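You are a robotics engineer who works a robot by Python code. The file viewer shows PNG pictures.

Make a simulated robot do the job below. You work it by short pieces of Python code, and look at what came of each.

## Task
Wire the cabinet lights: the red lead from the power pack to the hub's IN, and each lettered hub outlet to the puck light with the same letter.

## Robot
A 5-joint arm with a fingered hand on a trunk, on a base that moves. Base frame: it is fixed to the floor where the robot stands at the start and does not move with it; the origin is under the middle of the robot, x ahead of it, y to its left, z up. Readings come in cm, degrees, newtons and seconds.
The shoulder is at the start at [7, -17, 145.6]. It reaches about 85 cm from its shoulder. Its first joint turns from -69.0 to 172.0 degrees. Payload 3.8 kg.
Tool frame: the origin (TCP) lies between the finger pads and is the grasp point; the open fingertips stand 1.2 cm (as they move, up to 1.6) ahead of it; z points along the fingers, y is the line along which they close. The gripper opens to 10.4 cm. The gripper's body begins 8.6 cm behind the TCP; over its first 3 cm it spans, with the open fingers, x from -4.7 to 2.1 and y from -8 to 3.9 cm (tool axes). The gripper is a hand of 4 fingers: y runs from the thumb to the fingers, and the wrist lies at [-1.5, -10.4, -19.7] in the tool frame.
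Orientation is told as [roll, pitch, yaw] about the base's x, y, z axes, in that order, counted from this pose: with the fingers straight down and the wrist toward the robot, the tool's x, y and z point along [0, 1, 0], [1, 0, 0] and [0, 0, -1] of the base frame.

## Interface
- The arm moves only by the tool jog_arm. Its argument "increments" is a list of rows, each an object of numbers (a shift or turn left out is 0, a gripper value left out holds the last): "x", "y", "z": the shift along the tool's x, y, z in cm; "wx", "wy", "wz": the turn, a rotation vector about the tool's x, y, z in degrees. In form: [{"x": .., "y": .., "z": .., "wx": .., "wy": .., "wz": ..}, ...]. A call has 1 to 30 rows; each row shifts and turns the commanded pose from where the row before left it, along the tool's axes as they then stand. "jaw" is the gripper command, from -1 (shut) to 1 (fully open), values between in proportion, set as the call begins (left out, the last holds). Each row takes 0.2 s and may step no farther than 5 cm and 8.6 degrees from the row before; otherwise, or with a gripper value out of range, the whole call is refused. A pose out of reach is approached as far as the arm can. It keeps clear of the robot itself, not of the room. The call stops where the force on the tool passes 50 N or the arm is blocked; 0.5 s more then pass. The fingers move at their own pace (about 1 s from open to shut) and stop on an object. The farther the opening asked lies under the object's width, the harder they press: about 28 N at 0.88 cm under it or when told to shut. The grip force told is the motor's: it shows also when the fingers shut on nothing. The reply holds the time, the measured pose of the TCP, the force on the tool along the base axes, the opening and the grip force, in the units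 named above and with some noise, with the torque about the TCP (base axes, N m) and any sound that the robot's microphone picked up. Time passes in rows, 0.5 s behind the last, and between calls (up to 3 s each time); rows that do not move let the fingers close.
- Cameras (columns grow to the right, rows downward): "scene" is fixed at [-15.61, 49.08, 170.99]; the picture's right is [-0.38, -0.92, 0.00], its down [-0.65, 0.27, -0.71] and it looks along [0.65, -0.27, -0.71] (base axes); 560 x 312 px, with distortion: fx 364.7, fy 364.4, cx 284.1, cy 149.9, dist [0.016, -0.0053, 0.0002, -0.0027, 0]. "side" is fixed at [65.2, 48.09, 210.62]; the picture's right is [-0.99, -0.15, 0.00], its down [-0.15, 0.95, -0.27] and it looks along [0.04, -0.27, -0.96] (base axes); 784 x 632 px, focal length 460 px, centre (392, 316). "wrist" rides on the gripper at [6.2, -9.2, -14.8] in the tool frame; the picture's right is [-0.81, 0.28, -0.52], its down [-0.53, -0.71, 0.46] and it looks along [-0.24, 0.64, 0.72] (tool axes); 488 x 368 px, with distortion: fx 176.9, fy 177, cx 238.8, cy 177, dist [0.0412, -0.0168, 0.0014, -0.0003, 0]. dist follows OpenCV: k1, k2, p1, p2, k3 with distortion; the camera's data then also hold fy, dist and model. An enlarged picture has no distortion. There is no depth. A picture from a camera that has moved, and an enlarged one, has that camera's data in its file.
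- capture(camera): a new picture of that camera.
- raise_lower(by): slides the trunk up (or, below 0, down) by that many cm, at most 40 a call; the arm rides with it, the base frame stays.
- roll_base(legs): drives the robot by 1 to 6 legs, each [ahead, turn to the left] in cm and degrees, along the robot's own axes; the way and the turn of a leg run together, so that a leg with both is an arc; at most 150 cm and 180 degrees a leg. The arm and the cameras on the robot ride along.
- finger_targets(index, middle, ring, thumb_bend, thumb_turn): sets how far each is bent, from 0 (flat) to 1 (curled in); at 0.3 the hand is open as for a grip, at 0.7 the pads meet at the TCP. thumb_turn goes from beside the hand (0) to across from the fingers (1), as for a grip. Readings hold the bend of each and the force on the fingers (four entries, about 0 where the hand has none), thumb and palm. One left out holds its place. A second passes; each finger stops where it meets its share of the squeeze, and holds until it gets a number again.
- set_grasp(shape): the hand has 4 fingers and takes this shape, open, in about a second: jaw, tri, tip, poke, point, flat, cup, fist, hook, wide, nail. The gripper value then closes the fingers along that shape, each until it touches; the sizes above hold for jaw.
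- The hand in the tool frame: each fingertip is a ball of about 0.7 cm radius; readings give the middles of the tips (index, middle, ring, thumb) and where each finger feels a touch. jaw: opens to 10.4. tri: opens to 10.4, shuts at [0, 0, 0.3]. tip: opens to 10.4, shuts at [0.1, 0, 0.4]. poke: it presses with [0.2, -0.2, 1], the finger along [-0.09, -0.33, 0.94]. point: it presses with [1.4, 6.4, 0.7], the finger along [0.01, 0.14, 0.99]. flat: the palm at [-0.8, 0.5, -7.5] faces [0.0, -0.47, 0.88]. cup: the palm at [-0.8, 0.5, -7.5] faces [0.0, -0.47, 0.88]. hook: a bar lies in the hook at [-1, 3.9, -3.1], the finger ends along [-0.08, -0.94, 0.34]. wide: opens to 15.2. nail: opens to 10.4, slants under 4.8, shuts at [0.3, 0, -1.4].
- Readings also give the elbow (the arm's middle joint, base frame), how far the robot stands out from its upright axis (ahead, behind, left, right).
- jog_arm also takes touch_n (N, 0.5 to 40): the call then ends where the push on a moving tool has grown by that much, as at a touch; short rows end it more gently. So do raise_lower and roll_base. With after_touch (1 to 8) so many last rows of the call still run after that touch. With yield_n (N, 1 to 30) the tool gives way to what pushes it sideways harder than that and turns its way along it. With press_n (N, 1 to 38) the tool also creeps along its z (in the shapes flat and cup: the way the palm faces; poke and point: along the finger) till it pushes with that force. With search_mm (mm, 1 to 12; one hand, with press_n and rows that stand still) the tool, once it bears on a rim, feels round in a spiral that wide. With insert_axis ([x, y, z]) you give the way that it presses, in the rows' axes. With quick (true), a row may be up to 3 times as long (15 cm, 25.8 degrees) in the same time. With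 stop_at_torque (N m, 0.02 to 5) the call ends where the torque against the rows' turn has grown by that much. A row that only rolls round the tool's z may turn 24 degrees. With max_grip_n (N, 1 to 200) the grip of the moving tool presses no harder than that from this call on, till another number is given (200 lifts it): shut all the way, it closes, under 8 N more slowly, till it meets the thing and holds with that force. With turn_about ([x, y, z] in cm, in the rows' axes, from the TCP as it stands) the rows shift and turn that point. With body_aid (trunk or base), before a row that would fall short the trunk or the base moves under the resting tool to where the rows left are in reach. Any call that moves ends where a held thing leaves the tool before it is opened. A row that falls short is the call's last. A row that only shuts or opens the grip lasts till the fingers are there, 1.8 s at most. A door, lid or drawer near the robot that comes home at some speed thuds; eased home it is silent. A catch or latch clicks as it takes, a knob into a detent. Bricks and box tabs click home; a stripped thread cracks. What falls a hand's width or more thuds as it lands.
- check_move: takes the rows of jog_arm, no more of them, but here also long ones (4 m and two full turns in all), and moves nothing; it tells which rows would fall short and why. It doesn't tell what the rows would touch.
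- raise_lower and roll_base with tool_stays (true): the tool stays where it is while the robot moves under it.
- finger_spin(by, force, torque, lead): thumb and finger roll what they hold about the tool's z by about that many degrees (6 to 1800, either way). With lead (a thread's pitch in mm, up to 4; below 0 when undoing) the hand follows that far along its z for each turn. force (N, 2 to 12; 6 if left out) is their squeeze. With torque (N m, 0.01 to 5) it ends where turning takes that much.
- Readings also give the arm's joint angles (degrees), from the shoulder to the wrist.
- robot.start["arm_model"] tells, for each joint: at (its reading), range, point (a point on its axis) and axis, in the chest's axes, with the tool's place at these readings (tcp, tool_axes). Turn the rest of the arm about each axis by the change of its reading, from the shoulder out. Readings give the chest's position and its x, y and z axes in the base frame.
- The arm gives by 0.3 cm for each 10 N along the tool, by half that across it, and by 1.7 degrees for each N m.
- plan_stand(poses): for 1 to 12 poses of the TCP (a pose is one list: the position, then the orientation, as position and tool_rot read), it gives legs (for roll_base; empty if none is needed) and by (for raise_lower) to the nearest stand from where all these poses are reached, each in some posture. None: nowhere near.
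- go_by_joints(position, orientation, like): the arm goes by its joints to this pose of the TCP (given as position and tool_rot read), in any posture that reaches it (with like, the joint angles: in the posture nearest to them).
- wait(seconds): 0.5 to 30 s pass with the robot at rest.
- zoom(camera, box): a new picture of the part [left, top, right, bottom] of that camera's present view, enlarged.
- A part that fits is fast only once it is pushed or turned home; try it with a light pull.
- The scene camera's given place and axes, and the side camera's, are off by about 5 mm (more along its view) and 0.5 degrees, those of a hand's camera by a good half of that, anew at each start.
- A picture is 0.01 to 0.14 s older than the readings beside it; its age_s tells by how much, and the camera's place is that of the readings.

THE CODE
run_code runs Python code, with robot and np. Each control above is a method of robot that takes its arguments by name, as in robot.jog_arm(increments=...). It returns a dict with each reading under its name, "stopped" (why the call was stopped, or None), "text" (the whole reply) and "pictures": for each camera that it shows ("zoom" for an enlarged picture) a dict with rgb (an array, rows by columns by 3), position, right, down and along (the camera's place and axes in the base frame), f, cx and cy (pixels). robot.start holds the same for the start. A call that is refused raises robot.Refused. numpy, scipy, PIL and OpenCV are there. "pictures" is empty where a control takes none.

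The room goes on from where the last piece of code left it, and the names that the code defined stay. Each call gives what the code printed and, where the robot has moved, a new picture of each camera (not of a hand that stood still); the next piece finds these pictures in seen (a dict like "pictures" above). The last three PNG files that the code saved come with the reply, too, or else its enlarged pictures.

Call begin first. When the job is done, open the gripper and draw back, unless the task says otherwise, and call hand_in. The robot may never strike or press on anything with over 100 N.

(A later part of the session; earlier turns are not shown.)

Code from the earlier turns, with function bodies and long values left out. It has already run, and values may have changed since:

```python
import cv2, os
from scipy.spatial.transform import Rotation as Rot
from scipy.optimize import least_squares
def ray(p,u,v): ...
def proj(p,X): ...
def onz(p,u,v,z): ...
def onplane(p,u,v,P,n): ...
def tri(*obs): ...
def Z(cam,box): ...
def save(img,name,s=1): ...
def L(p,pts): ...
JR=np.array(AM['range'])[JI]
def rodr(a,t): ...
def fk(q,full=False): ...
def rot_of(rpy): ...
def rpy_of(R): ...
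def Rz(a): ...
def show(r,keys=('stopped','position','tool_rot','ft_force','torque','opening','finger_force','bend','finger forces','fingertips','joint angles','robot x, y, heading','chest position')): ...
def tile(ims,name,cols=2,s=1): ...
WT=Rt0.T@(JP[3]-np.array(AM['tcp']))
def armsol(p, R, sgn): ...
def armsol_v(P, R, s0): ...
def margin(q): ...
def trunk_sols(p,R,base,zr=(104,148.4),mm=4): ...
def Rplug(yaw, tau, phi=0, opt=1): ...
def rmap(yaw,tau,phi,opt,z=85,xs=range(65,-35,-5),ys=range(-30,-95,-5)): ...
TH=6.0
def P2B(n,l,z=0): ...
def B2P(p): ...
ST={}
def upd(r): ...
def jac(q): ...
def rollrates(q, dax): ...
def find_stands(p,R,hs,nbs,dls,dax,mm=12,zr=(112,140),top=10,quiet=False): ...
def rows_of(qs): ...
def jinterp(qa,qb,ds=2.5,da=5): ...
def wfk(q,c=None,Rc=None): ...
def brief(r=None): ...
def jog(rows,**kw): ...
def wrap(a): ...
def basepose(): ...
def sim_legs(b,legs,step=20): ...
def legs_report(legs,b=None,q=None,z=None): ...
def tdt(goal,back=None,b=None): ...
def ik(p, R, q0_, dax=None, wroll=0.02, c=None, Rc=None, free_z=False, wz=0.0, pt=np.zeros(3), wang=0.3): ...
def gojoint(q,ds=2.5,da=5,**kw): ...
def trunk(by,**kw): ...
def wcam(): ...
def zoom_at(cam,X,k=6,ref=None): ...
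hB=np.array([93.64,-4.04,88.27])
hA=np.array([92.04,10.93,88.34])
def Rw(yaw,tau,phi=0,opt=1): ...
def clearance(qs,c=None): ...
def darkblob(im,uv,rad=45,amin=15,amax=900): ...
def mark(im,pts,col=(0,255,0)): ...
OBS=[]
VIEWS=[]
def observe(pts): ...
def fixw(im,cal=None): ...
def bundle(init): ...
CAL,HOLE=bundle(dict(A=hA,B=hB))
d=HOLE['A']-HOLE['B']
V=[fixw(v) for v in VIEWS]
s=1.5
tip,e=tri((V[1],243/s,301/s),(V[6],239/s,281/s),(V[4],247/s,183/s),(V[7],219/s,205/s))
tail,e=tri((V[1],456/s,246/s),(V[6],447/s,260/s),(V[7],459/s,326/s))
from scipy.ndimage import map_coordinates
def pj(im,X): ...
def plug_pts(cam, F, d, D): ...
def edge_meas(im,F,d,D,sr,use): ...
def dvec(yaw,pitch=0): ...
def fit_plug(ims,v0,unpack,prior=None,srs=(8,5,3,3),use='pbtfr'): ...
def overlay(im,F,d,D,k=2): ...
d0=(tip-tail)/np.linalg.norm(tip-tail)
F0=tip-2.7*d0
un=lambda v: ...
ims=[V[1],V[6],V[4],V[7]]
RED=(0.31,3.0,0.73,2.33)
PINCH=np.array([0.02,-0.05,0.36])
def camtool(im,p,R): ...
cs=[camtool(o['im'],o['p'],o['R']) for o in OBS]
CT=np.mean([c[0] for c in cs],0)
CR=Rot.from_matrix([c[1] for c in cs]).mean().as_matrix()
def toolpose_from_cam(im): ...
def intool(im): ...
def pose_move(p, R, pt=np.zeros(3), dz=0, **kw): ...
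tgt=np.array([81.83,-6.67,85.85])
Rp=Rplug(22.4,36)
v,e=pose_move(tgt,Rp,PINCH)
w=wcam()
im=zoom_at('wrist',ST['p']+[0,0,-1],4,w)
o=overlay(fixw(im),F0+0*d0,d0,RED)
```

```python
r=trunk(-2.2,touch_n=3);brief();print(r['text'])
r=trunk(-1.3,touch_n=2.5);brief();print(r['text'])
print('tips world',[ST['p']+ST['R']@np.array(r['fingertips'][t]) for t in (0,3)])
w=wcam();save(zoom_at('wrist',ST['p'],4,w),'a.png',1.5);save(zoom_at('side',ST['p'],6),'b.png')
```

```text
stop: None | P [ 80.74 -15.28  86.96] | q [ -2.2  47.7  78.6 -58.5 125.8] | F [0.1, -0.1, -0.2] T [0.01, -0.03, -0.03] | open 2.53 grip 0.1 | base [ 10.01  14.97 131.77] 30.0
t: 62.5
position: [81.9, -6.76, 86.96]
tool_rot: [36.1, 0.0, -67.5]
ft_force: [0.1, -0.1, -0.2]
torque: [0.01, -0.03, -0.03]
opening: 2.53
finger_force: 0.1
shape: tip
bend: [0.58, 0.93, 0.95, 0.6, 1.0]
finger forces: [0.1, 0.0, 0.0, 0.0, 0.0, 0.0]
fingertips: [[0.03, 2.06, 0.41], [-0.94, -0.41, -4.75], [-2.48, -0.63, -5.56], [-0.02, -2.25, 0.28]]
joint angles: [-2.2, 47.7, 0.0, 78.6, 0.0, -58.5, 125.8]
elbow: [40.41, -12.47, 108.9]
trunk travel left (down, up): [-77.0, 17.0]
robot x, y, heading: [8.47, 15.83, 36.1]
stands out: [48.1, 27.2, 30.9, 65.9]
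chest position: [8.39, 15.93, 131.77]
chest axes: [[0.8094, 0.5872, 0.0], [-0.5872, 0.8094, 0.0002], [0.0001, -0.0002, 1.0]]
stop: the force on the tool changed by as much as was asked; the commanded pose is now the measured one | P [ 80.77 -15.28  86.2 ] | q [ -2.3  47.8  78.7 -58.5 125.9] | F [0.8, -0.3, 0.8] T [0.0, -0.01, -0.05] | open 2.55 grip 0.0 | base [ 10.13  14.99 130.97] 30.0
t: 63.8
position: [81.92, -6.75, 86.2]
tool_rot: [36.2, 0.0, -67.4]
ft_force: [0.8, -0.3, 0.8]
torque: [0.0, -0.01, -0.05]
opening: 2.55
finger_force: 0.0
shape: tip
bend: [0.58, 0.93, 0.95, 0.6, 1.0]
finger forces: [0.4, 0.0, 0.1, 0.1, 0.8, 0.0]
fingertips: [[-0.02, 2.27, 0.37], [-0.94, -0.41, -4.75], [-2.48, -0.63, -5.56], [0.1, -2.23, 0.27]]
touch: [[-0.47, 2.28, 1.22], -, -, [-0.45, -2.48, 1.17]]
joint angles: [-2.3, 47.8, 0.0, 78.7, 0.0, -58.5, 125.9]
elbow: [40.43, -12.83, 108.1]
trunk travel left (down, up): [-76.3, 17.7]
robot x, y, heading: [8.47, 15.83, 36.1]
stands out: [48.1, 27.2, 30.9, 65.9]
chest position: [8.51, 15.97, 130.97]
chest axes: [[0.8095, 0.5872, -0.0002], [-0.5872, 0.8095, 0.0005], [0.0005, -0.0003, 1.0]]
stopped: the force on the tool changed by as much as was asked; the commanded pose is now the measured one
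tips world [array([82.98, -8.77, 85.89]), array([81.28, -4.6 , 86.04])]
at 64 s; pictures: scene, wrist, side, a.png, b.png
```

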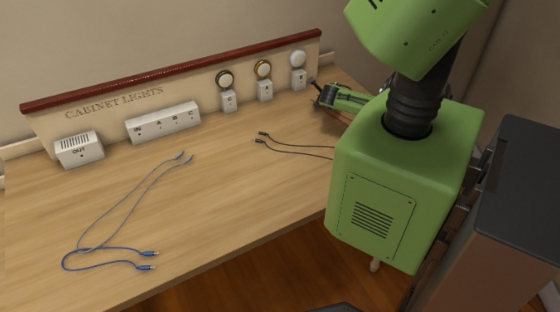

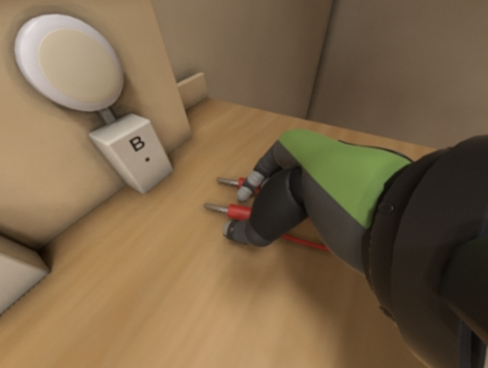

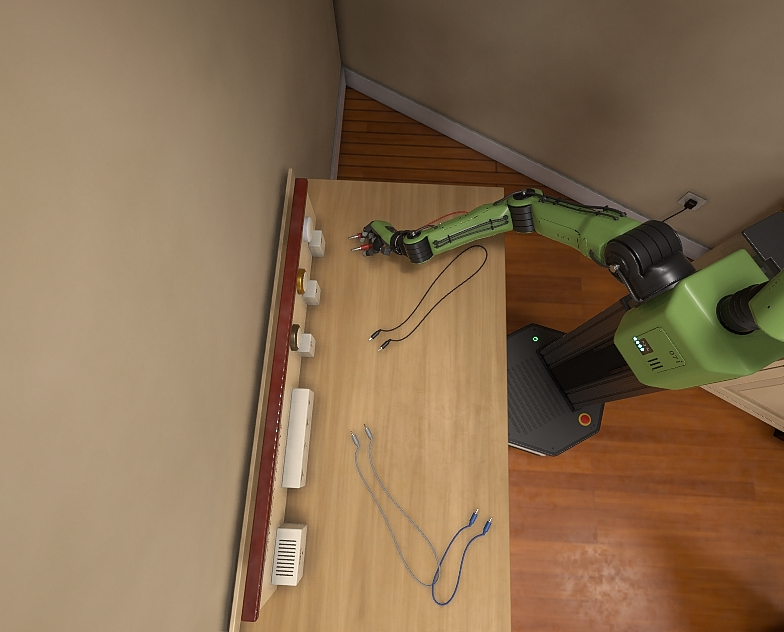

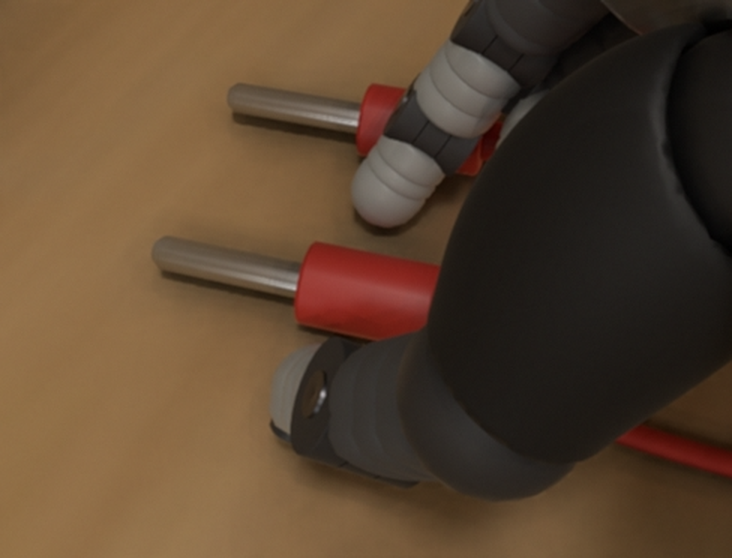

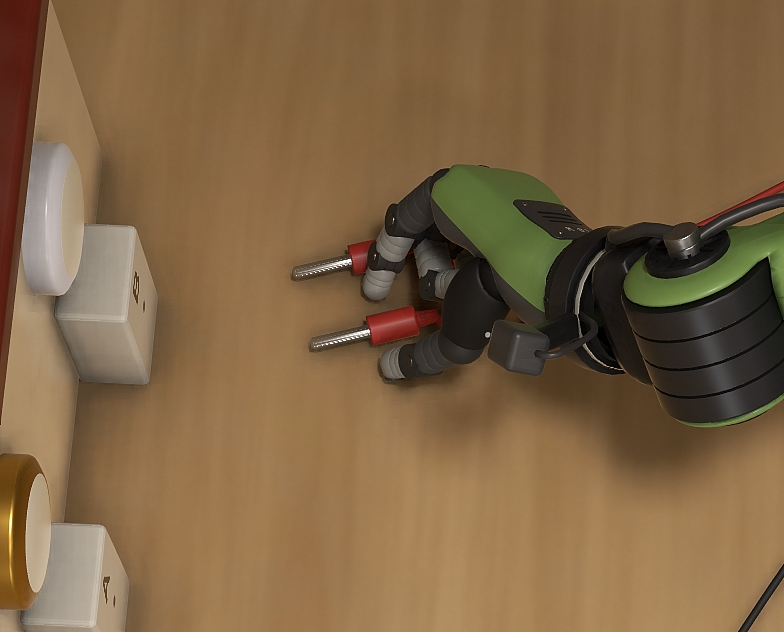

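```python
ZT=85.0
def cart_qs(dp,dax,pt=np.zeros(3),dR=None,step=1.0,astep=3,q=None,wroll=1e-3):
    # straight move of tool point pt by dp (world), plug axis dax kept (or turned by rotvec dR, deg); roll about it is free
    q=ST['q'] if q is None else q
    p0,R0_=wfk(q);P0=p0+R0_@pt;dp=np.array(dp,float);dR=np.zeros(3) if dR is None else np.array(dR,float)
    n=max(1,int(np.ceil(np.linalg.norm(dp)/step)),int(np.ceil(np.linalg.norm(dR)/astep)));qs=[np.array(q,float)];dT=R0_.T@dax
    for k in range(1,n+1):
        dk=Rot.from_rotvec(dR*k/n,degrees=True).as_matrix()@dax;Rp_=wfk(qs[-1])[1]
        a=Rp_@dT;Rk=Rot.from_rotvec(np.cross(a,dk)/max(np.linalg.norm(np.cross(a,dk)),1e-12)*np.arccos(np.clip(a@dk,-1,1))).as_matrix()@Rp_
        qk,e=ik(P0+dp*k/n,Rk,qs[-1],dax=dk,wroll=wroll,pt=pt)
        if e>0.05 or margin(qk)<1: raise RuntimeError(f'no ik at step {k}/{n}: err {e:.2f} q {qk}')
        qs.append(qk)
    return qs
def cart(dp,dax,pt=np.zeros(3),dR=None,step=1.0,astep=3,**kw):
    return jog(rows_of(cart_qs(dp,dax,pt,dR,step,astep)),**kw)
def tips(r=None):
    r=ST['r'] if r is None else r;return np.array([ST['p']+ST['R']@np.array(r['fingertips'][t]) for t in (0,3)])
d=dvec(22.4)
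cart([0,0,0.3],d);cart(-0.4*d,d);brief();print(tips())
r=jog([{}]*4,jaw=-0.62);brief();print(tips(),r['finger forces'])
r=trunk(-0.6,touch_n=2);brief();print(tips(),r['finger forces'],r.get('touch'))
r=jog([{}]*8,jaw=-1,max_grip_n=15);print(r['text']);print(tips())
w=wcam();save(zoom_at('wrist',ST['p'],4,w),'a.png',1.5);save(zoom_at('side',ST['p'],6),'b.png')
```

```text
stop: None | P [ 80.33 -15.51  86.68] | q [ -3.6  48.6  80.4 -59.5 127.1] | F [-0.4, 0.1, 0.1] T [0.01, 0.02, -0.02] | open 2.66 grip 0.1 | base [ 10.08  14.96 130.93] 30.0
[[82.56 -9.05 86.39]
 [80.84 -4.97 86.37]]
stop: None | P [ 80.31 -15.5   86.64] | q [ -3.7  48.5  80.4 -59.5 127.1] | F [0.3, -0.6, 1.1] T [-0.02, -0.03, 0.0] | open 1.52 grip 1.0 | base [ 10.09  14.98 130.93] 30.0
[[82.22 -8.07 86.39]
 [81.09 -5.68 86.46]] [0.7, 0.0, 0.0, 0.0, 0.1, 0.0]
stop: the held thing left the tool; the commanded pose is now the measured one | P [ 80.31 -15.41  86.67] | q [ -3.6  48.5  80.3 -59.4 127.1] | F [0.2, 0.0, 0.3] T [-0.01, -0.02, -0.02] | open 1.82 grip 0.1 | base [ 10.1   14.98 130.93] 30.0
[[82.29 -8.49 86.44]
 [81.05 -5.22 86.34]] [0.0, 0.1, 0.0, 0.1, 0.1, 0.1] None
t: 69.8
position: [81.43, -6.8, 86.9]
tool_rot: [36.6, -0.4, -67.6]
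ft_force: [1.2, 0.1, 5.0]
mean force: [0.19, -0.2, 3.41]
torque: [-0.01, -0.02, -0.02]
opening: 0.88
finger_force: 5.2
shape: tip
bend: [0.7, 0.97, 0.98, 0.67, 1.0]
finger forces: [3.4, 0.1, 0.0, 0.0, 3.9, 0.1]
fingertips: [[0.1, 0.8, 0.34], [-0.79, -0.3, -5.25], [-2.54, -0.63, -5.95], [0.06, -0.71, 0.14]]
touch: [[-0.12, 0.45, 0.7], -, -, [-0.13, -0.47, 0.54]]
joint angles: [-3.7, 48.7, 0.0, 80.5, 0.0, -59.5, 127.2]
elbow: [40.16, -13.22, 108.52]
joints allow a turn about the tool's z of: [0.0, 0.0]
trunk travel left (down, up): [-76.3, 17.7]
robot x, y, heading: [8.47, 15.83, 36.1]
stands out: [47.3, 27.2, 30.9, 64.7]
chest position: [8.4, 16.02, 131.15]
chest axes: [[0.8094, 0.5872, 0.0005], [-0.5872, 0.8094, -0.0004], [-0.0007, 0.0, 1.0]]
[[82.   -7.43 86.69]
 [81.28 -6.09 86.82]]
at 70 s; pictures: scene, wrist, side, a.png, b.png
```

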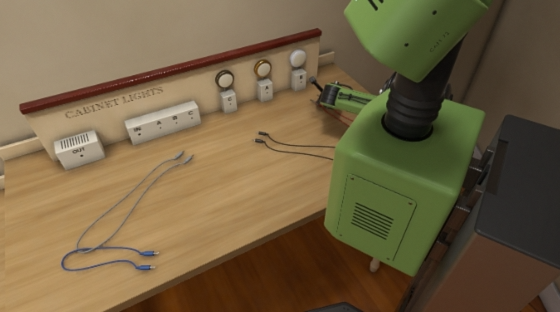

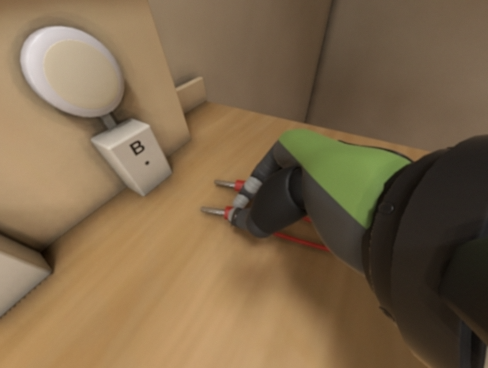

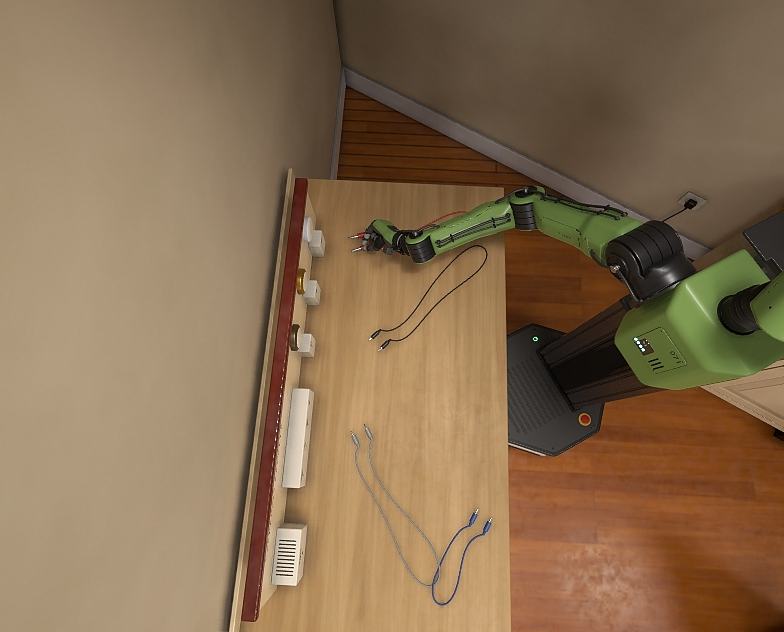

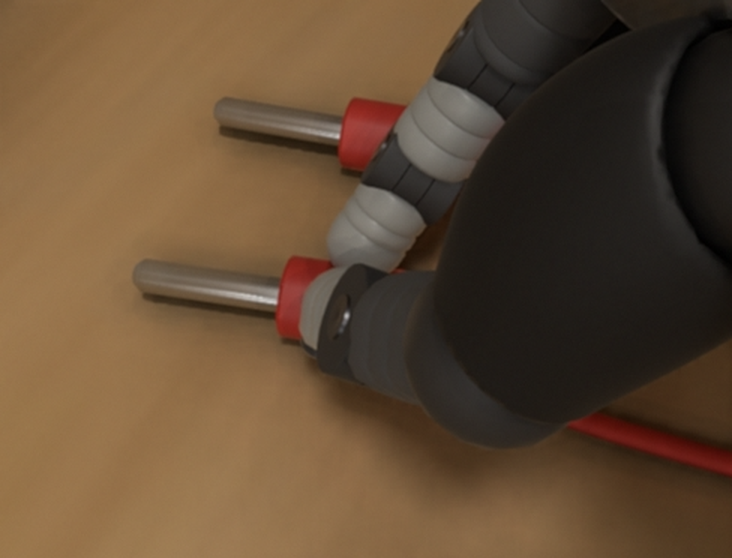

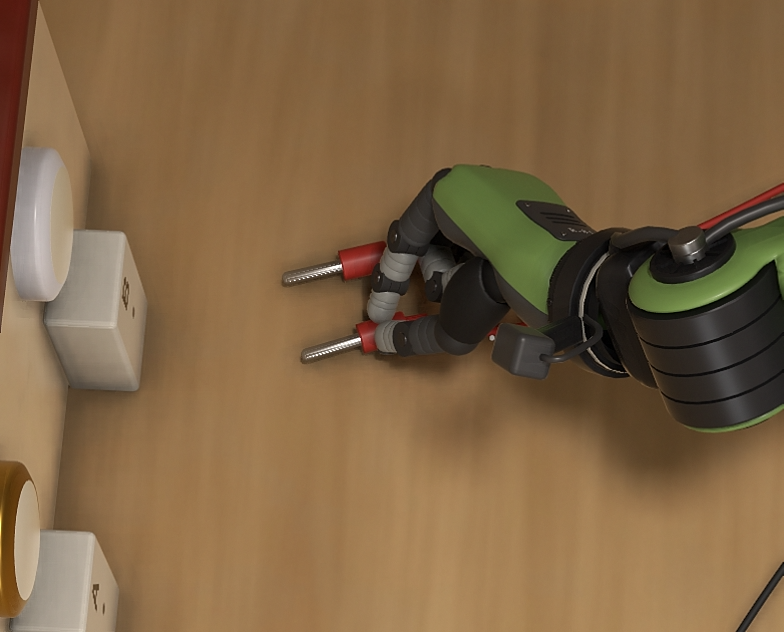

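```python
r=jog([{}]*5,jaw=-0.5);brief();print(tips())
r=trunk(-1.2,touch_n=2);brief();print(tips(),r['finger forces'],r.get('touch'))
w=wcam();save(zoom_at('wrist',ST['p'],4,w),'a.png',1.5)
if 'force' in (r['stopped'] or ''):
    r=jog([{}]*8,jaw=-1,max_grip_n=12);print(r['text']);print(tips())
w=wcam();save(zoom_at('wrist',ST['p'],4,w),'b.png',1.5);save(zoom_at('side',ST['p'],6),'c.png')
```

```text
stop: None | P [ 80.36 -15.32  86.82] | q [ -3.8  48.8  80.8 -59.6 127.3] | F [0.0, -0.2, 0.3] T [0.02, -0.02, -0.01] | open 2.32 grip 0.0 | base [ 10.07  15.04 131.05] 30.0
[[82.53 -8.57 86.53]
 [80.93 -4.79 86.58]]
stop: the force on the tool changed by as much as was asked; the commanded pose is now the measured one | P [ 80.5  -15.3   86.33] | q [ -3.6  48.8  80.6 -59.6 127.2] | F [-0.3, 0.0, 0.4] T [-0.03, 0.01, 0.01] | open 2.42 grip 0.0 | base [ 10.07  14.92 130.33] 30.0
[[82.67 -8.53 86.04]
 [81.05 -4.77 86.12]] [0.0, 0.1, 0.0, 0.0, 0.7, 0.1] [None, None, None, [-0.41, -2.14, 1.15]]
t: 76.2
position: [81.62, -6.82, 86.36]
tool_rot: [36.4, -0.5, -67.5]
ft_force: [0.5, 0.3, -0.4]
mean force: [-0.09, 0.03, 0.6]
torque: [0.0, 0.01, -0.02]
opening: 0.82
finger_force: 4.8
shape: tip
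bend: [0.66, 1.0, 1.0, 0.65, 1.0]
finger forces: [5.2, 0.1, 0.0, 0.1, 5.3, 0.1]
fingertips: [[0.09, 1.04, 0.43], [-0.9, -0.26, -5.79], [-2.48, -0.51, -6.53], [-0.02, -1.56, 0.3]]
touch: [[0.05, 0.54, 0.51], -, -, [0.0, -0.88, 0.39]]
joint angles: [-3.7, 48.8, 0.0, 80.8, 0.0, -59.7, 127.3]
elbow: [40.23, -13.49, 107.81]
joints allow a turn about the tool's z of: [0.0, 0.0]
trunk travel left (down, up): [-75.8, 18.2]
robot x, y, heading: [8.47, 15.83, 36.1]
stands out: [47.6, 27.2, 30.9, 64.7]
chest position: [8.46, 15.9, 130.33]
chest axes: [[0.8094, 0.5872, 0.0], [-0.5872, 0.8094, 0.0003], [0.0002, -0.0002, 1.0]]
[[82.32 -7.66 86.08]
 [81.17 -5.32 86.09]]
at 76 s; pictures: scene, wrist, side, a.png, b.png, c.png
```

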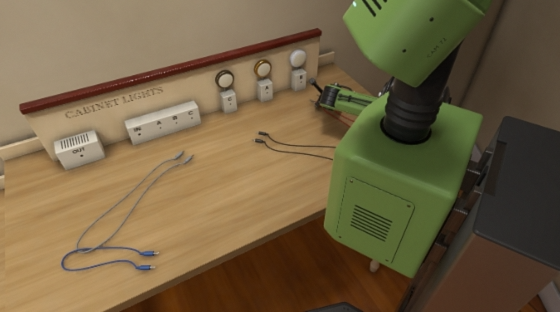

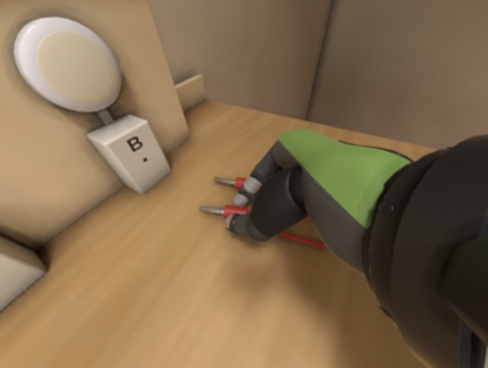

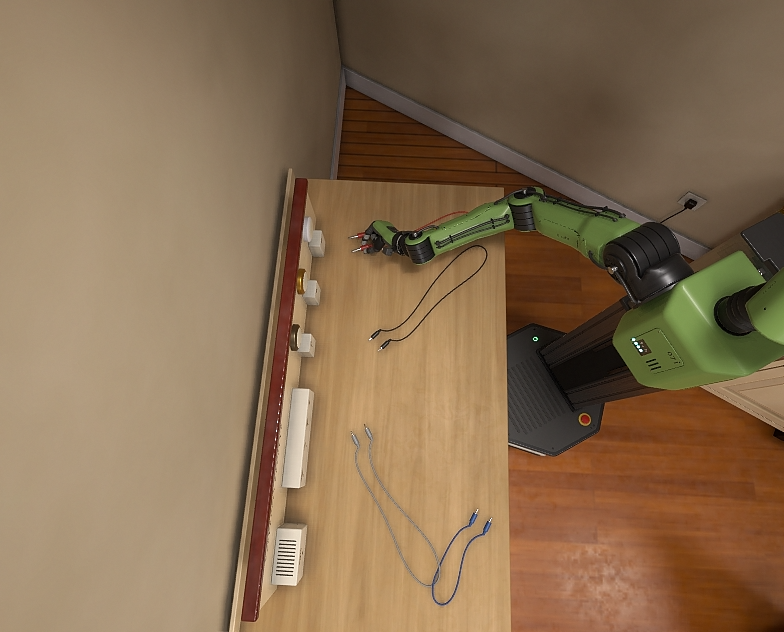

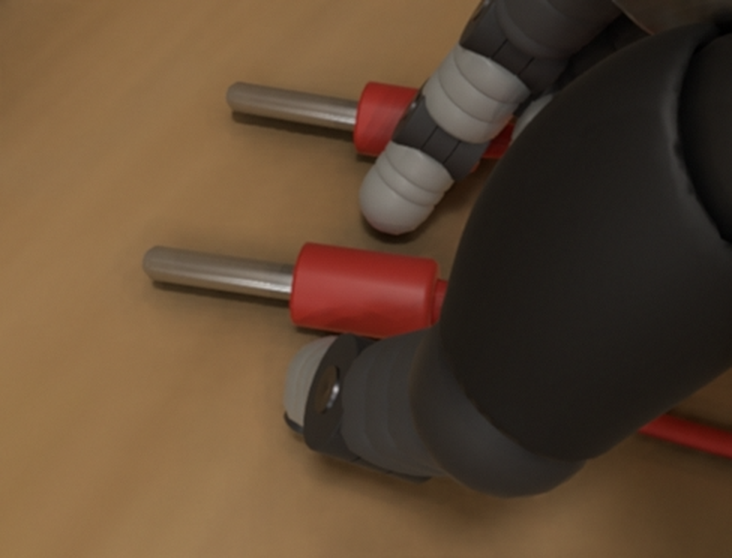

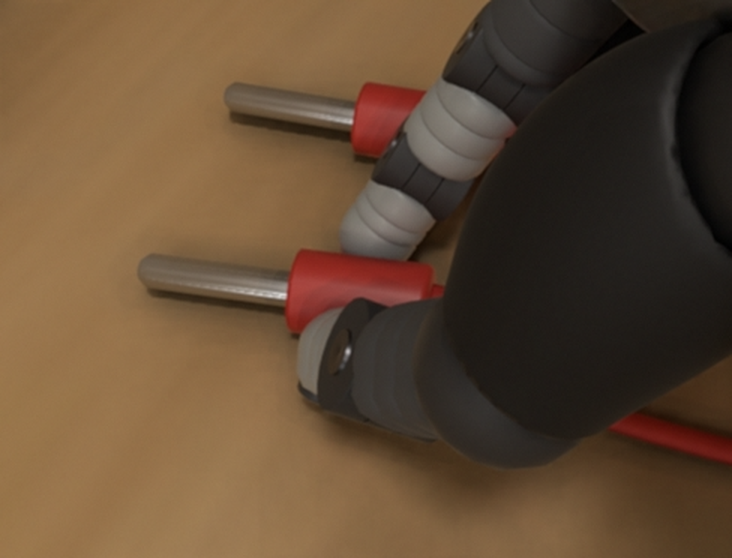

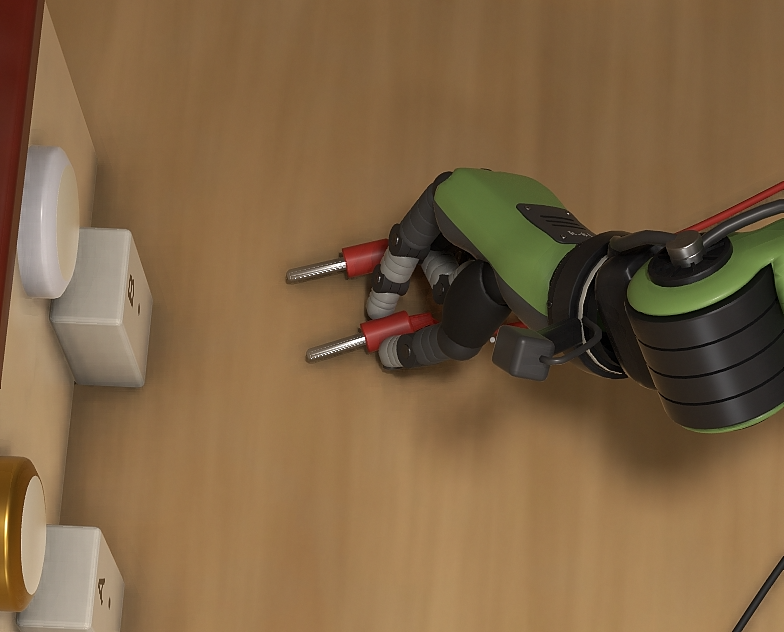

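```python
def fing(r=None):
    r=ST['r'] if r is None else r;print('   grip',r['finger_force'],'open',r['opening'],'ff',r['finger forces'],'tips',r['fingertips'][0],r['fingertips'][3],'touch',r.get('touch'))
r=jog([{}]*8,jaw=-1,max_grip_n=25);brief();fing()
r=trunk(2.5);brief();fing()
w=wcam();save(zoom_at('wrist',ST['p'],4,w),'b.png',1.5);save(zoom_at('side',ST['p'],6),'c.png')
```

```text
stop: None | P [ 80.46 -15.31  86.36] | q [ -3.7  48.8  80.8 -59.7 127.3] | F [0.2, 0.6, 0.4] T [-0.02, -0.01, -0.01] | open 0.82 grip 11.5 | base [ 10.08  14.93 130.33] 30.0
   grip 11.5 open 0.82 ff [10.7, 0.0, 0.0, 0.0, 10.4, 0.0] tips [0.09, 1.04, 0.43] [0.11, -1.39, 0.35] touch [[0.03, 0.6, 0.47], None, None, [0.1, -0.77, 0.5]]
stop: None | P [ 80.4  -15.37  88.7 ] | q [ -3.5  48.6  80.3 -59.3 127.1] | F [0.1, -0.4, 0.4] T [0.01, -0.01, -0.03] | open 0.82 grip 11.6 | base [ 10.03  15.03 133.22] 30.0
   grip 11.6 open 0.82 ff [10.8, 0.0, 0.0, 0.1, 10.5, 0.1] tips [0.09, 1.04, 0.43] [0.11, -1.39, 0.35] touch [[0.02, 0.55, 0.53], None, None, [0.19, -0.83, 0.43]]
at 79 s; pictures: scene, wrist, side, b.png, c.png
```

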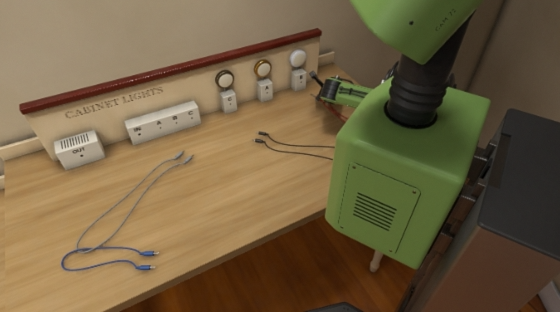

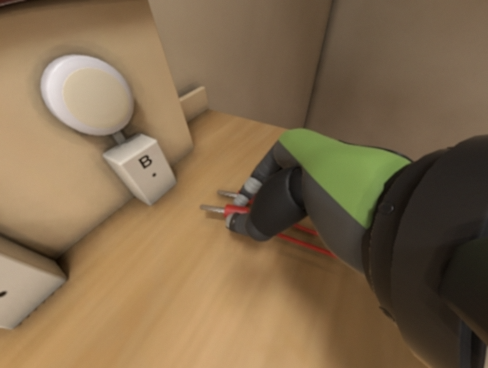

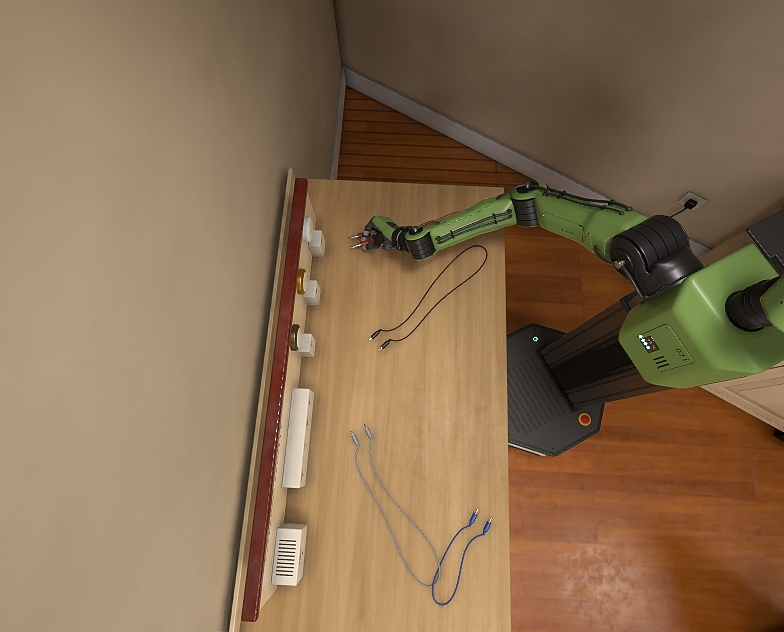

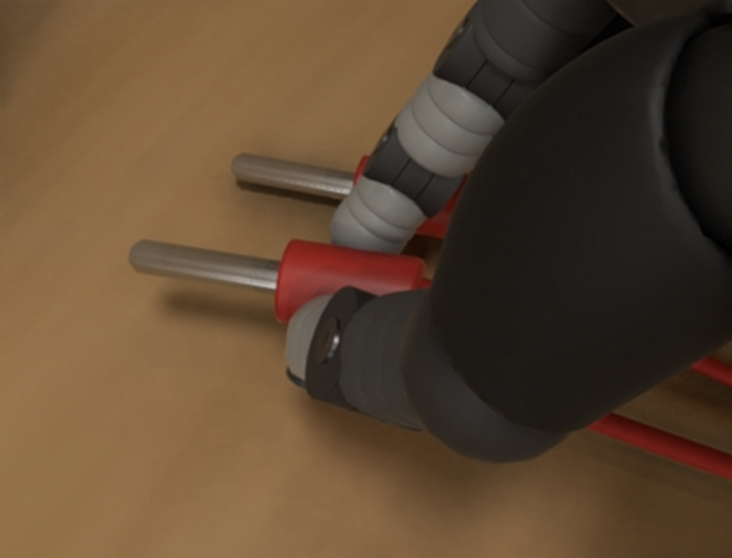

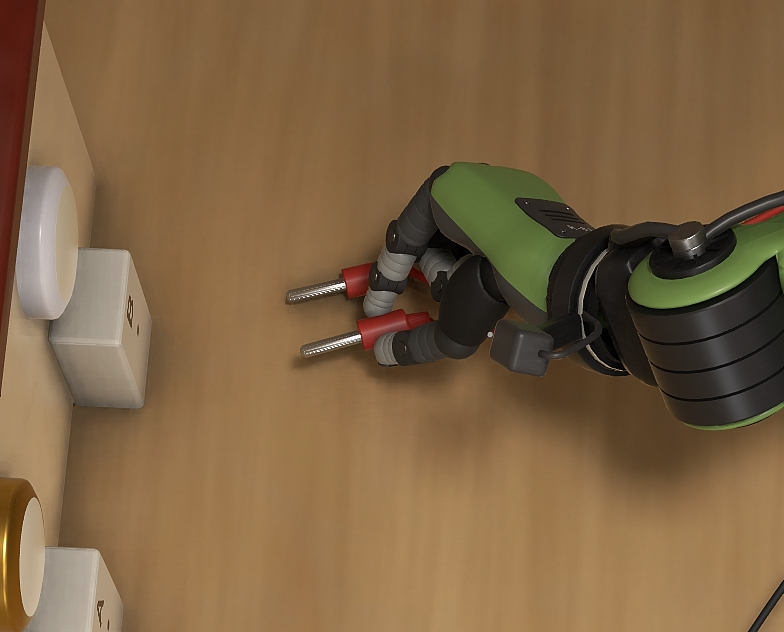

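```python
def edge_meas(im,F,d,D,sr,use):
    P,N,lab=plug_pts(im['position'],F,d,D);u=pj(im,P);n=pj(im,P+0.01*N)-u;n/=np.linalg.norm(n,axis=1)[:,None]
    L=cv2.GaussianBlur(cv2.cvtColor(im['rgb'].astype(np.float32)/255,cv2.COLOR_RGB2LAB),(0,0),0.9)
    ts=np.arange(-sr-1,sr+1.01,0.25);M=u.copy();w=np.zeros(len(u))
    for i in range(len(u)):
        if lab[i] not in use: continue
        x=u[i]+ts[:,None]*n[i]
        if x.min()<1 or x[:,0].max()>L.shape[1]-2 or x[:,1].max()>L.shape[0]-2: continue
        if 'occ' in im and im['occ'](P[i]): continue
        pr=np.stack([map_coordinates(L[:,:,c],[x[:,1],x[:,0]],order=1) for c in range(3)],1)*([0.25,1,1] if lab[i] in 'pt' else [0.6,1,1])
        g=np.linalg.norm(pr[8:]-pr[:-8],axis=1);tt=ts[4:-4];g2=g*np.exp(-0.5*(tt/(sr*0.9))**2);j=g2.argmax()
        if g[j]>1.5: M[i]=u[i]+tt[j]*n[i];w[i]=1
    return M,n,w
def seg_occ(cam,segs):
    def f(P):
        v=P-cam;L=np.linalg.norm(v);v=v/L
        for a,b,r in segs:
            for t in np.linspace(0,1,8):
                c=a+(b-a)*t;s=(c-cam)@v
                if s<L+0.3 and np.linalg.norm(c-cam-s*v)<r: return True
        return False
    return f
def dtool(tau,psi):
    t,p=np.radians([tau,psi]);return np.array([np.cos(t)*np.cos(p),np.sin(p),np.sin(t)*np.cos(p)])
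GR={}
def inhand(D,init=None,name=None,k=6,tipuv=None):
    r=ST['r'];ti,tt=np.array(r['fingertips'][0]),np.array(r['fingertips'][3]);mid=(ti+tt)/2+[0,0.06,0]
    w=wcam();d0=dtool(36,0) if init is None else init['d'];F0=mid+d0*D[3]/2 if init is None else init['F']
    im=intool(zoom_at('wrist',ST['p']+ST['R']@(F0+0.3*d0),k,w))
    im['occ']=seg_occ(CT,[(tt,tt+np.array([0,-1.3,-1.5]),1.0),(tt+np.array([0,-1.3,-1.5]),np.array([0,-3.5,-5.]),1.5)])
    un=lambda v:(v[:3],dtool(v[3],v[4]),D)
    psi0=0 if init is None else init['psi']
    def prior(v):
        F,d,_=un(v);e=mid-F;e=e-(e@d)*d
        return [e[1]/0.04,(e@np.cross(d,[0,1,0]))/0.25,(v[4]-psi0)/1.0]
    v0=[*F0,np.degrees(np.arctan2(d0[2],d0[0])),psi0]
    v,e=fit_plug([im],v0,un,prior,srs=(14,10,6,4,3,3))
    F,d,_=un(v);g=dict(F=F,d=d,psi=v[4],tau=v[3],tip=F+d*D[1],D=D,im=im)
    e_=mid-F;print('in hand: F',F,'tau %.1f psi %.1f'%(v[3],v[4]),'tip',g['tip'],'res %.2f'%e,'pinch behind front %.2f'%(-e_@d),'off axis',(e_-(e_@d)*d))
    if name: save(overlay(im,F,d,D),name)
    return g
G=inhand(RED,name='a.png')
```

```text
in hand: F [ 0.89 -0.19  1.45] tau 35.3 psi -3.4 tip [ 3.33 -0.37  3.18] res 0.27 pinch behind front 1.26 off axis [ 0.24  0.   -0.34]
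at 79 s; pictures: a.png
```

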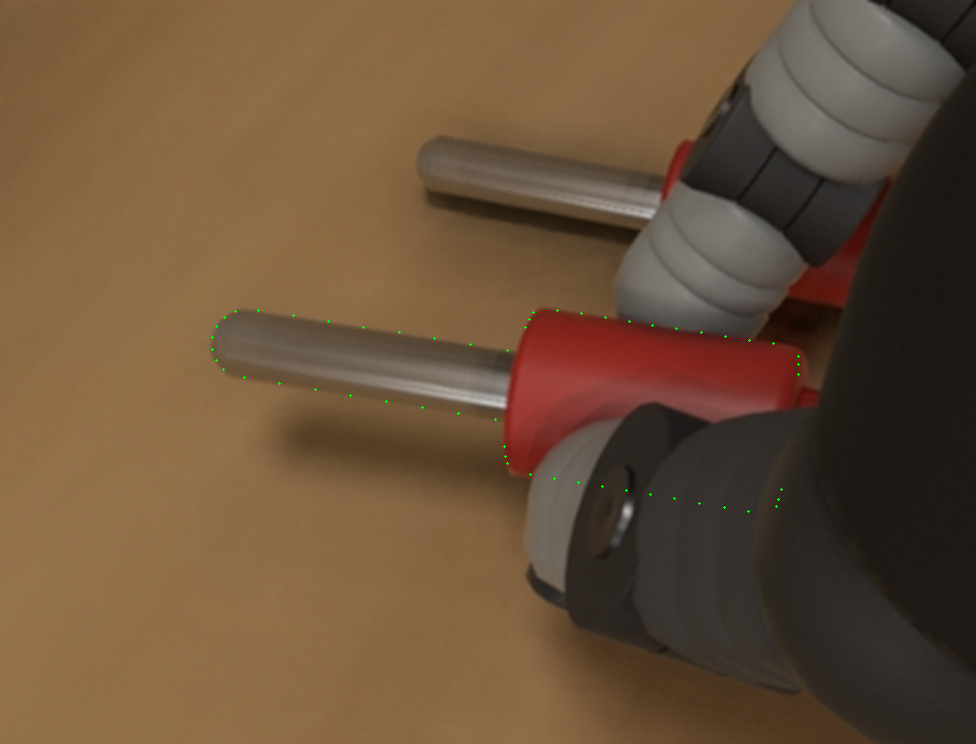

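```python
_=find_stands([89,67.5,89.1],Rplug(0,36),range(30,80,5),range(2,10,2),range(-10,40,2),np.array([1.,0,0]),top=12)
def Rpitch(yaw,tau,pitch,phi=0):
    return Rz(yaw+TH)@rodr(np.array([0,-1.,0]),np.radians(pitch))@Rplug(0,tau,phi)
c2=ST['c'].copy();c2[2]=148
qp=ST['q']
for pos,pitch in [((78,-15,112),5),((74,-15,130),25),((70,-15,150),45),((66,-15,168),60)]:
    R=Rpitch(16,36,pitch);q,e=ik(P2B(*pos),R,qp,c=c2,wang=0.03);pp,RR=wfk(q,c2);print(q.round(0),B2P(pp),'plug dir',B2P(RR@G['d']),'wrist',B2P(RR@WT),clearance(jinterp(qp,q),c2));qp=q
```

```text
(55, 8, 79.5) 131.7 [ 10.  51.  58. -78. 143.] [ 1.1  1.  -1. ] [ 51.  66. 111.]
(50, 8, 83.5) 129.0 [ 12.  51.  62. -79. 139.] [ 1.1  1.  -0.9] [ 51.  67. 109.]
(60, 8, 75.5) 133.9 [  9.  50.  53. -76. 147.] [ 1.1  1.1 -1.1] [ 52.  66. 113.]
(55, 8, 81.5) 133.6 [  9.  51.  54. -73. 144.] [ 1.1  0.9 -1.1] [ 51.  68. 113.]
(50, 8, 85.5) 131.2 [ 11.  51.  58. -74. 140.] [ 1.1  0.9 -1. ] [ 50.  68. 111.]
(55, 8, 77.5) 129.3 [ 12.  51.  63. -83. 142.] [ 1.1  1.1 -0.9] [ 52.  64. 109.]
(50, 8, 81.5) 126.3 [ 14.  52.  67. -85. 137.] [ 1.1  1.1 -0.7] [ 51.  65. 107.]
(60, 8, 73.5) 131.7 [ 11.  51.  58. -81. 146.] [ 1.1  1.1 -1. ] [ 52.  64. 111.]
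(65, 8, 69.5) 133.7 [ 11.  50.  52. -79. 150.] [ 1.2  1.2 -1.1] [ 53.  64. 113.]
(45, 8, 87.5) 125.8 [ 15.  52.  65. -80. 133.] [ 1.2  1.  -0.7] [ 50.  68. 106.]
(45, 8, 89.5) 128.3 [ 14.  51.  61. -75. 134.] [ 1.2  0.9 -0.8] [ 49.  69. 109.]
(45, 8, 85.5) 122.6 [ 18.  52.  70. -87. 131.] [ 1.2  1.1 -0.6] [ 50.  66. 104.]
[-17.  62. 100. -69. 147.] [ 78. -15. 112.] plug dir [0.94 0.32 0.15] wrist [-17.2    7.07  12.44] [ 85.15 102.77 118.62]
[ -28.   87.  123. -106.  184.] [ 74.02 -14.96 129.97] plug dir [0.85 0.09 0.52] wrist [-17.81  12.98   3.87] [ 82.78 111.13 124.42]
[  13.   83.  132. -132.  158.] [ 70.04 -14.91 150.01] plug dir [ 0.71 -0.17  0.68] wrist [-14.58  16.88   1.77] [ 78.48 128.32 133.85]
[  62.   72.  131. -129.  119.] [ 66.01 -14.96 168.03] plug dir [ 0.62 -0.09  0.78] wrist [-18.4   12.71   0.81] [ 73.61 146.58 144.03]
at 79 s; pictures: none, as the robot has not moved
```

```python
def ikb(p,dw,dT,q0_,c=None,Rc=None,wd=0.05,wq=0.01,mm=8,pt=np.zeros(3),qref=None):
    # position exact, plug direction soft, joints bounded
    qref=np.array(q0_ if qref is None else qref,float)
    def f(q):
        pp,RR=wfk(q,c,Rc);return np.r_[pp+RR@pt-p,np.degrees(RR@dT-dw)*wd,(q-qref)*wq]
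    lo,hi=JR[:,0]+mm,JR[:,1]-mm
    s=least_squares(f,np.clip(q0_,lo+.01,hi-.01),bounds=(lo,hi));return s.x
qp=ST['q'];lift=[]
for pos,pitch in [((78,-15,112),5),((76,-14,125),20),((75,-12,140),35),((74,-10,155),50),((72,-8,168),65)]:
    q=ikb(P2B(*pos),dvec(TH+16,pitch),G['d'],qp,c=c2,mm=12);pp,RR=wfk(q,c2);print(q.round(0),B2P(pp),'plug dir',B2P(RR@G['d']),'wrist',B2P(RR@WT),'ring',B2P(RR@np.array([-3,0,-4.5])),clearance(jinterp(qp,q),c2));qp=q;lift.append(q)
```

```text
[-12.  58.  99. -76. 139.] [ 78.01 -15.   111.99] plug dir [0.96 0.28 0.07] wrist [-15.99   8.61  13.07] ring [-5.1  -0.95  1.52] [ 85.15 102.77 118.62]
[-20.  77. 118. -95. 160.] [ 76.02 -13.99 125.  ] plug dir [0.93 0.22 0.28] wrist [-17.78  11.03   7.93] ring [-5.38 -0.43  0.29] [ 82.89 111.08 125.05]
[ -12.   89.  125. -103.  160.] [ 77.75 -10.94 139.38] plug dir [0.84 0.29 0.46] wrist [-19.41  10.85   2.52] ring [-5.3  -0.67 -0.86] [ 82.14 124.19 132.93]
[  11.   90.  128. -103.  160.] [ 76.97  -8.61 155.63] plug dir [0.6  0.22 0.77] wrist [-20.08   9.54  -2.56] ring [-4.6  -0.65 -2.76] [ 82.17 138.15 141.9 ]
[  38.   81.  132. -103.  149.] [ 72.09  -8.05 168.02] plug dir [0.37 0.13 0.92] wrist [-19.87   8.25  -6.15] ring [-3.7  -0.52 -3.91] [ 80.11 151.94 145.78]
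at 79 s; pictures: none, as the robot has not moved
```

```python
r=trunk(148-ST['c'][2]);brief()
for q in lift[:3]:
    r=gojoint(q,ds=2.0,da=4);brief()
    if r['stopped']: break
fing()
G1=inhand(RED,G,name='a.png')
```

```text
stop: None | P [ 80.5  -15.39 103.52] | q [ -3.6  48.7  80.5 -59.5 127.2] | F [0.0, -0.1, 0.0] T [-0.01, -0.01, 0.0] | open 0.83 grip 11.3 | base [ 10.13  14.91 147.72] 30.0
stop: None | P [ 78.1  -14.99 111.84] | q [-11.3  58.4  99.  -76.3 138.4] | F [0.6, 0.4, -0.1] T [-0.03, -0.02, -0.01] | open 0.83 grip 11.2 | base [ 10.1   14.96 147.73] 30.0
stop: None | P [ 75.88 -14.04 124.69] | q [-21.2  77.7 118.3 -95.2 161.3] | F [-0.7, 0.1, 0.0] T [-0.02, 0.03, 0.0] | open 0.83 grip 11.6 | base [ 10.09  14.97 147.73] 30.0
stop: None | P [ 77.95 -11.   139.01] | q [ -11.3   88.6  124.1 -102.5  159.2] | F [0.6, 0.8, 0.1] T [-0.01, -0.01, 0.0] | open 0.83 grip 11.4 | base [ 10.03  15.04 147.69] 30.0
   grip 11.4 open 0.83 ff [10.9, 0.1, 0.1, 0.1, 11.0, 0.0] tips [0.07, 0.97, 0.35] [0.11, -1.39, 0.35] touch [[0.14, 0.44, 0.43], None, None, [0.08, -0.92, 0.4]]
in hand: F [ 0.91 -0.22  1.47] tau 34.1 psi -2.7 tip [ 3.39 -0.36  3.15] res 0.24 pinch behind front 1.31 off axis [ 0.26  0.   -0.39]
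at 87 s; pictures: scene, wrist, side, a.png
```

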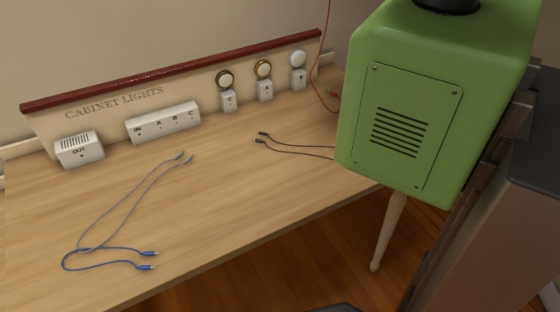

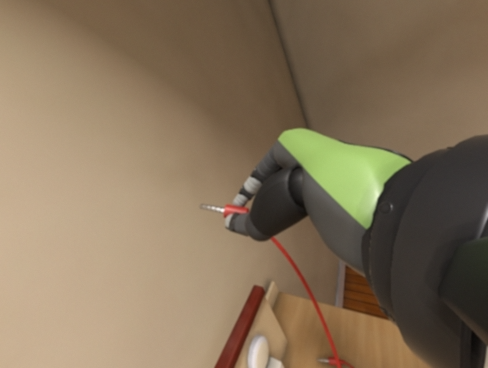

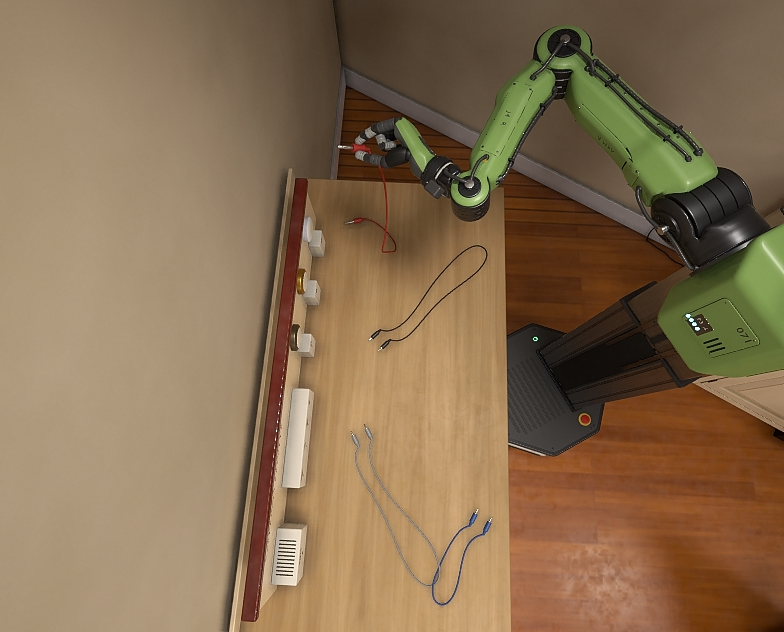

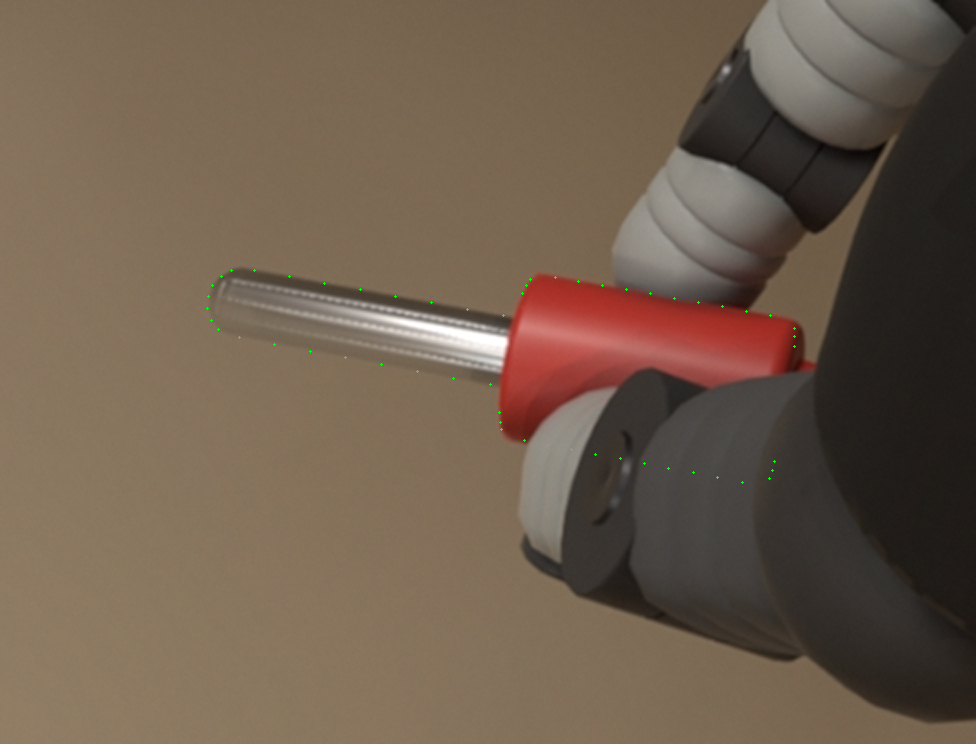

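```python
for q in lift[3:]:
    r=gojoint(q,ds=1.5,da=3);brief()
upd(robot.wait(seconds=1.5))
w=wcam();save(w,'a.png');save(robot.capture(camera='side')['pictures']['side'],'b.png')
legs=tdt((6,50,60));print(legs);legs_report(legs)
```

```text
stop: None | P [ 76.88  -8.77 155.07] | q [   9.8   90.5  128.5 -103.4  161.9] | F [-0.4, 0.3, -0.4] T [0.01, 0.02, -0.02] | open 0.72 grip 10.9 | base [ 10.07  15.01 147.69] 30.0
stop: None | P [ 72.35  -8.23 168.03] | q [  39.3   80.1  131.3 -102.   146.8] | F [-0.6, -0.5, -0.6] T [0.0, 0.02, -0.02] | open 0.72 grip 11.3 | base [ 10.04  15.01 147.69] 30.0
[[0.0, 66.66535788117477], [35.22499792079901, 0.0], [0.0, -36.625329453961115]]
end [ 6. 50. 60.] hand max n 78.3 hand l range -8.0 99.0 n min 52.0 hand z 162.0 column max n 25.2 leg dist 49.7 base n min 6.0
at 98 s; pictures: scene, wrist, side, a.png, b.png
```

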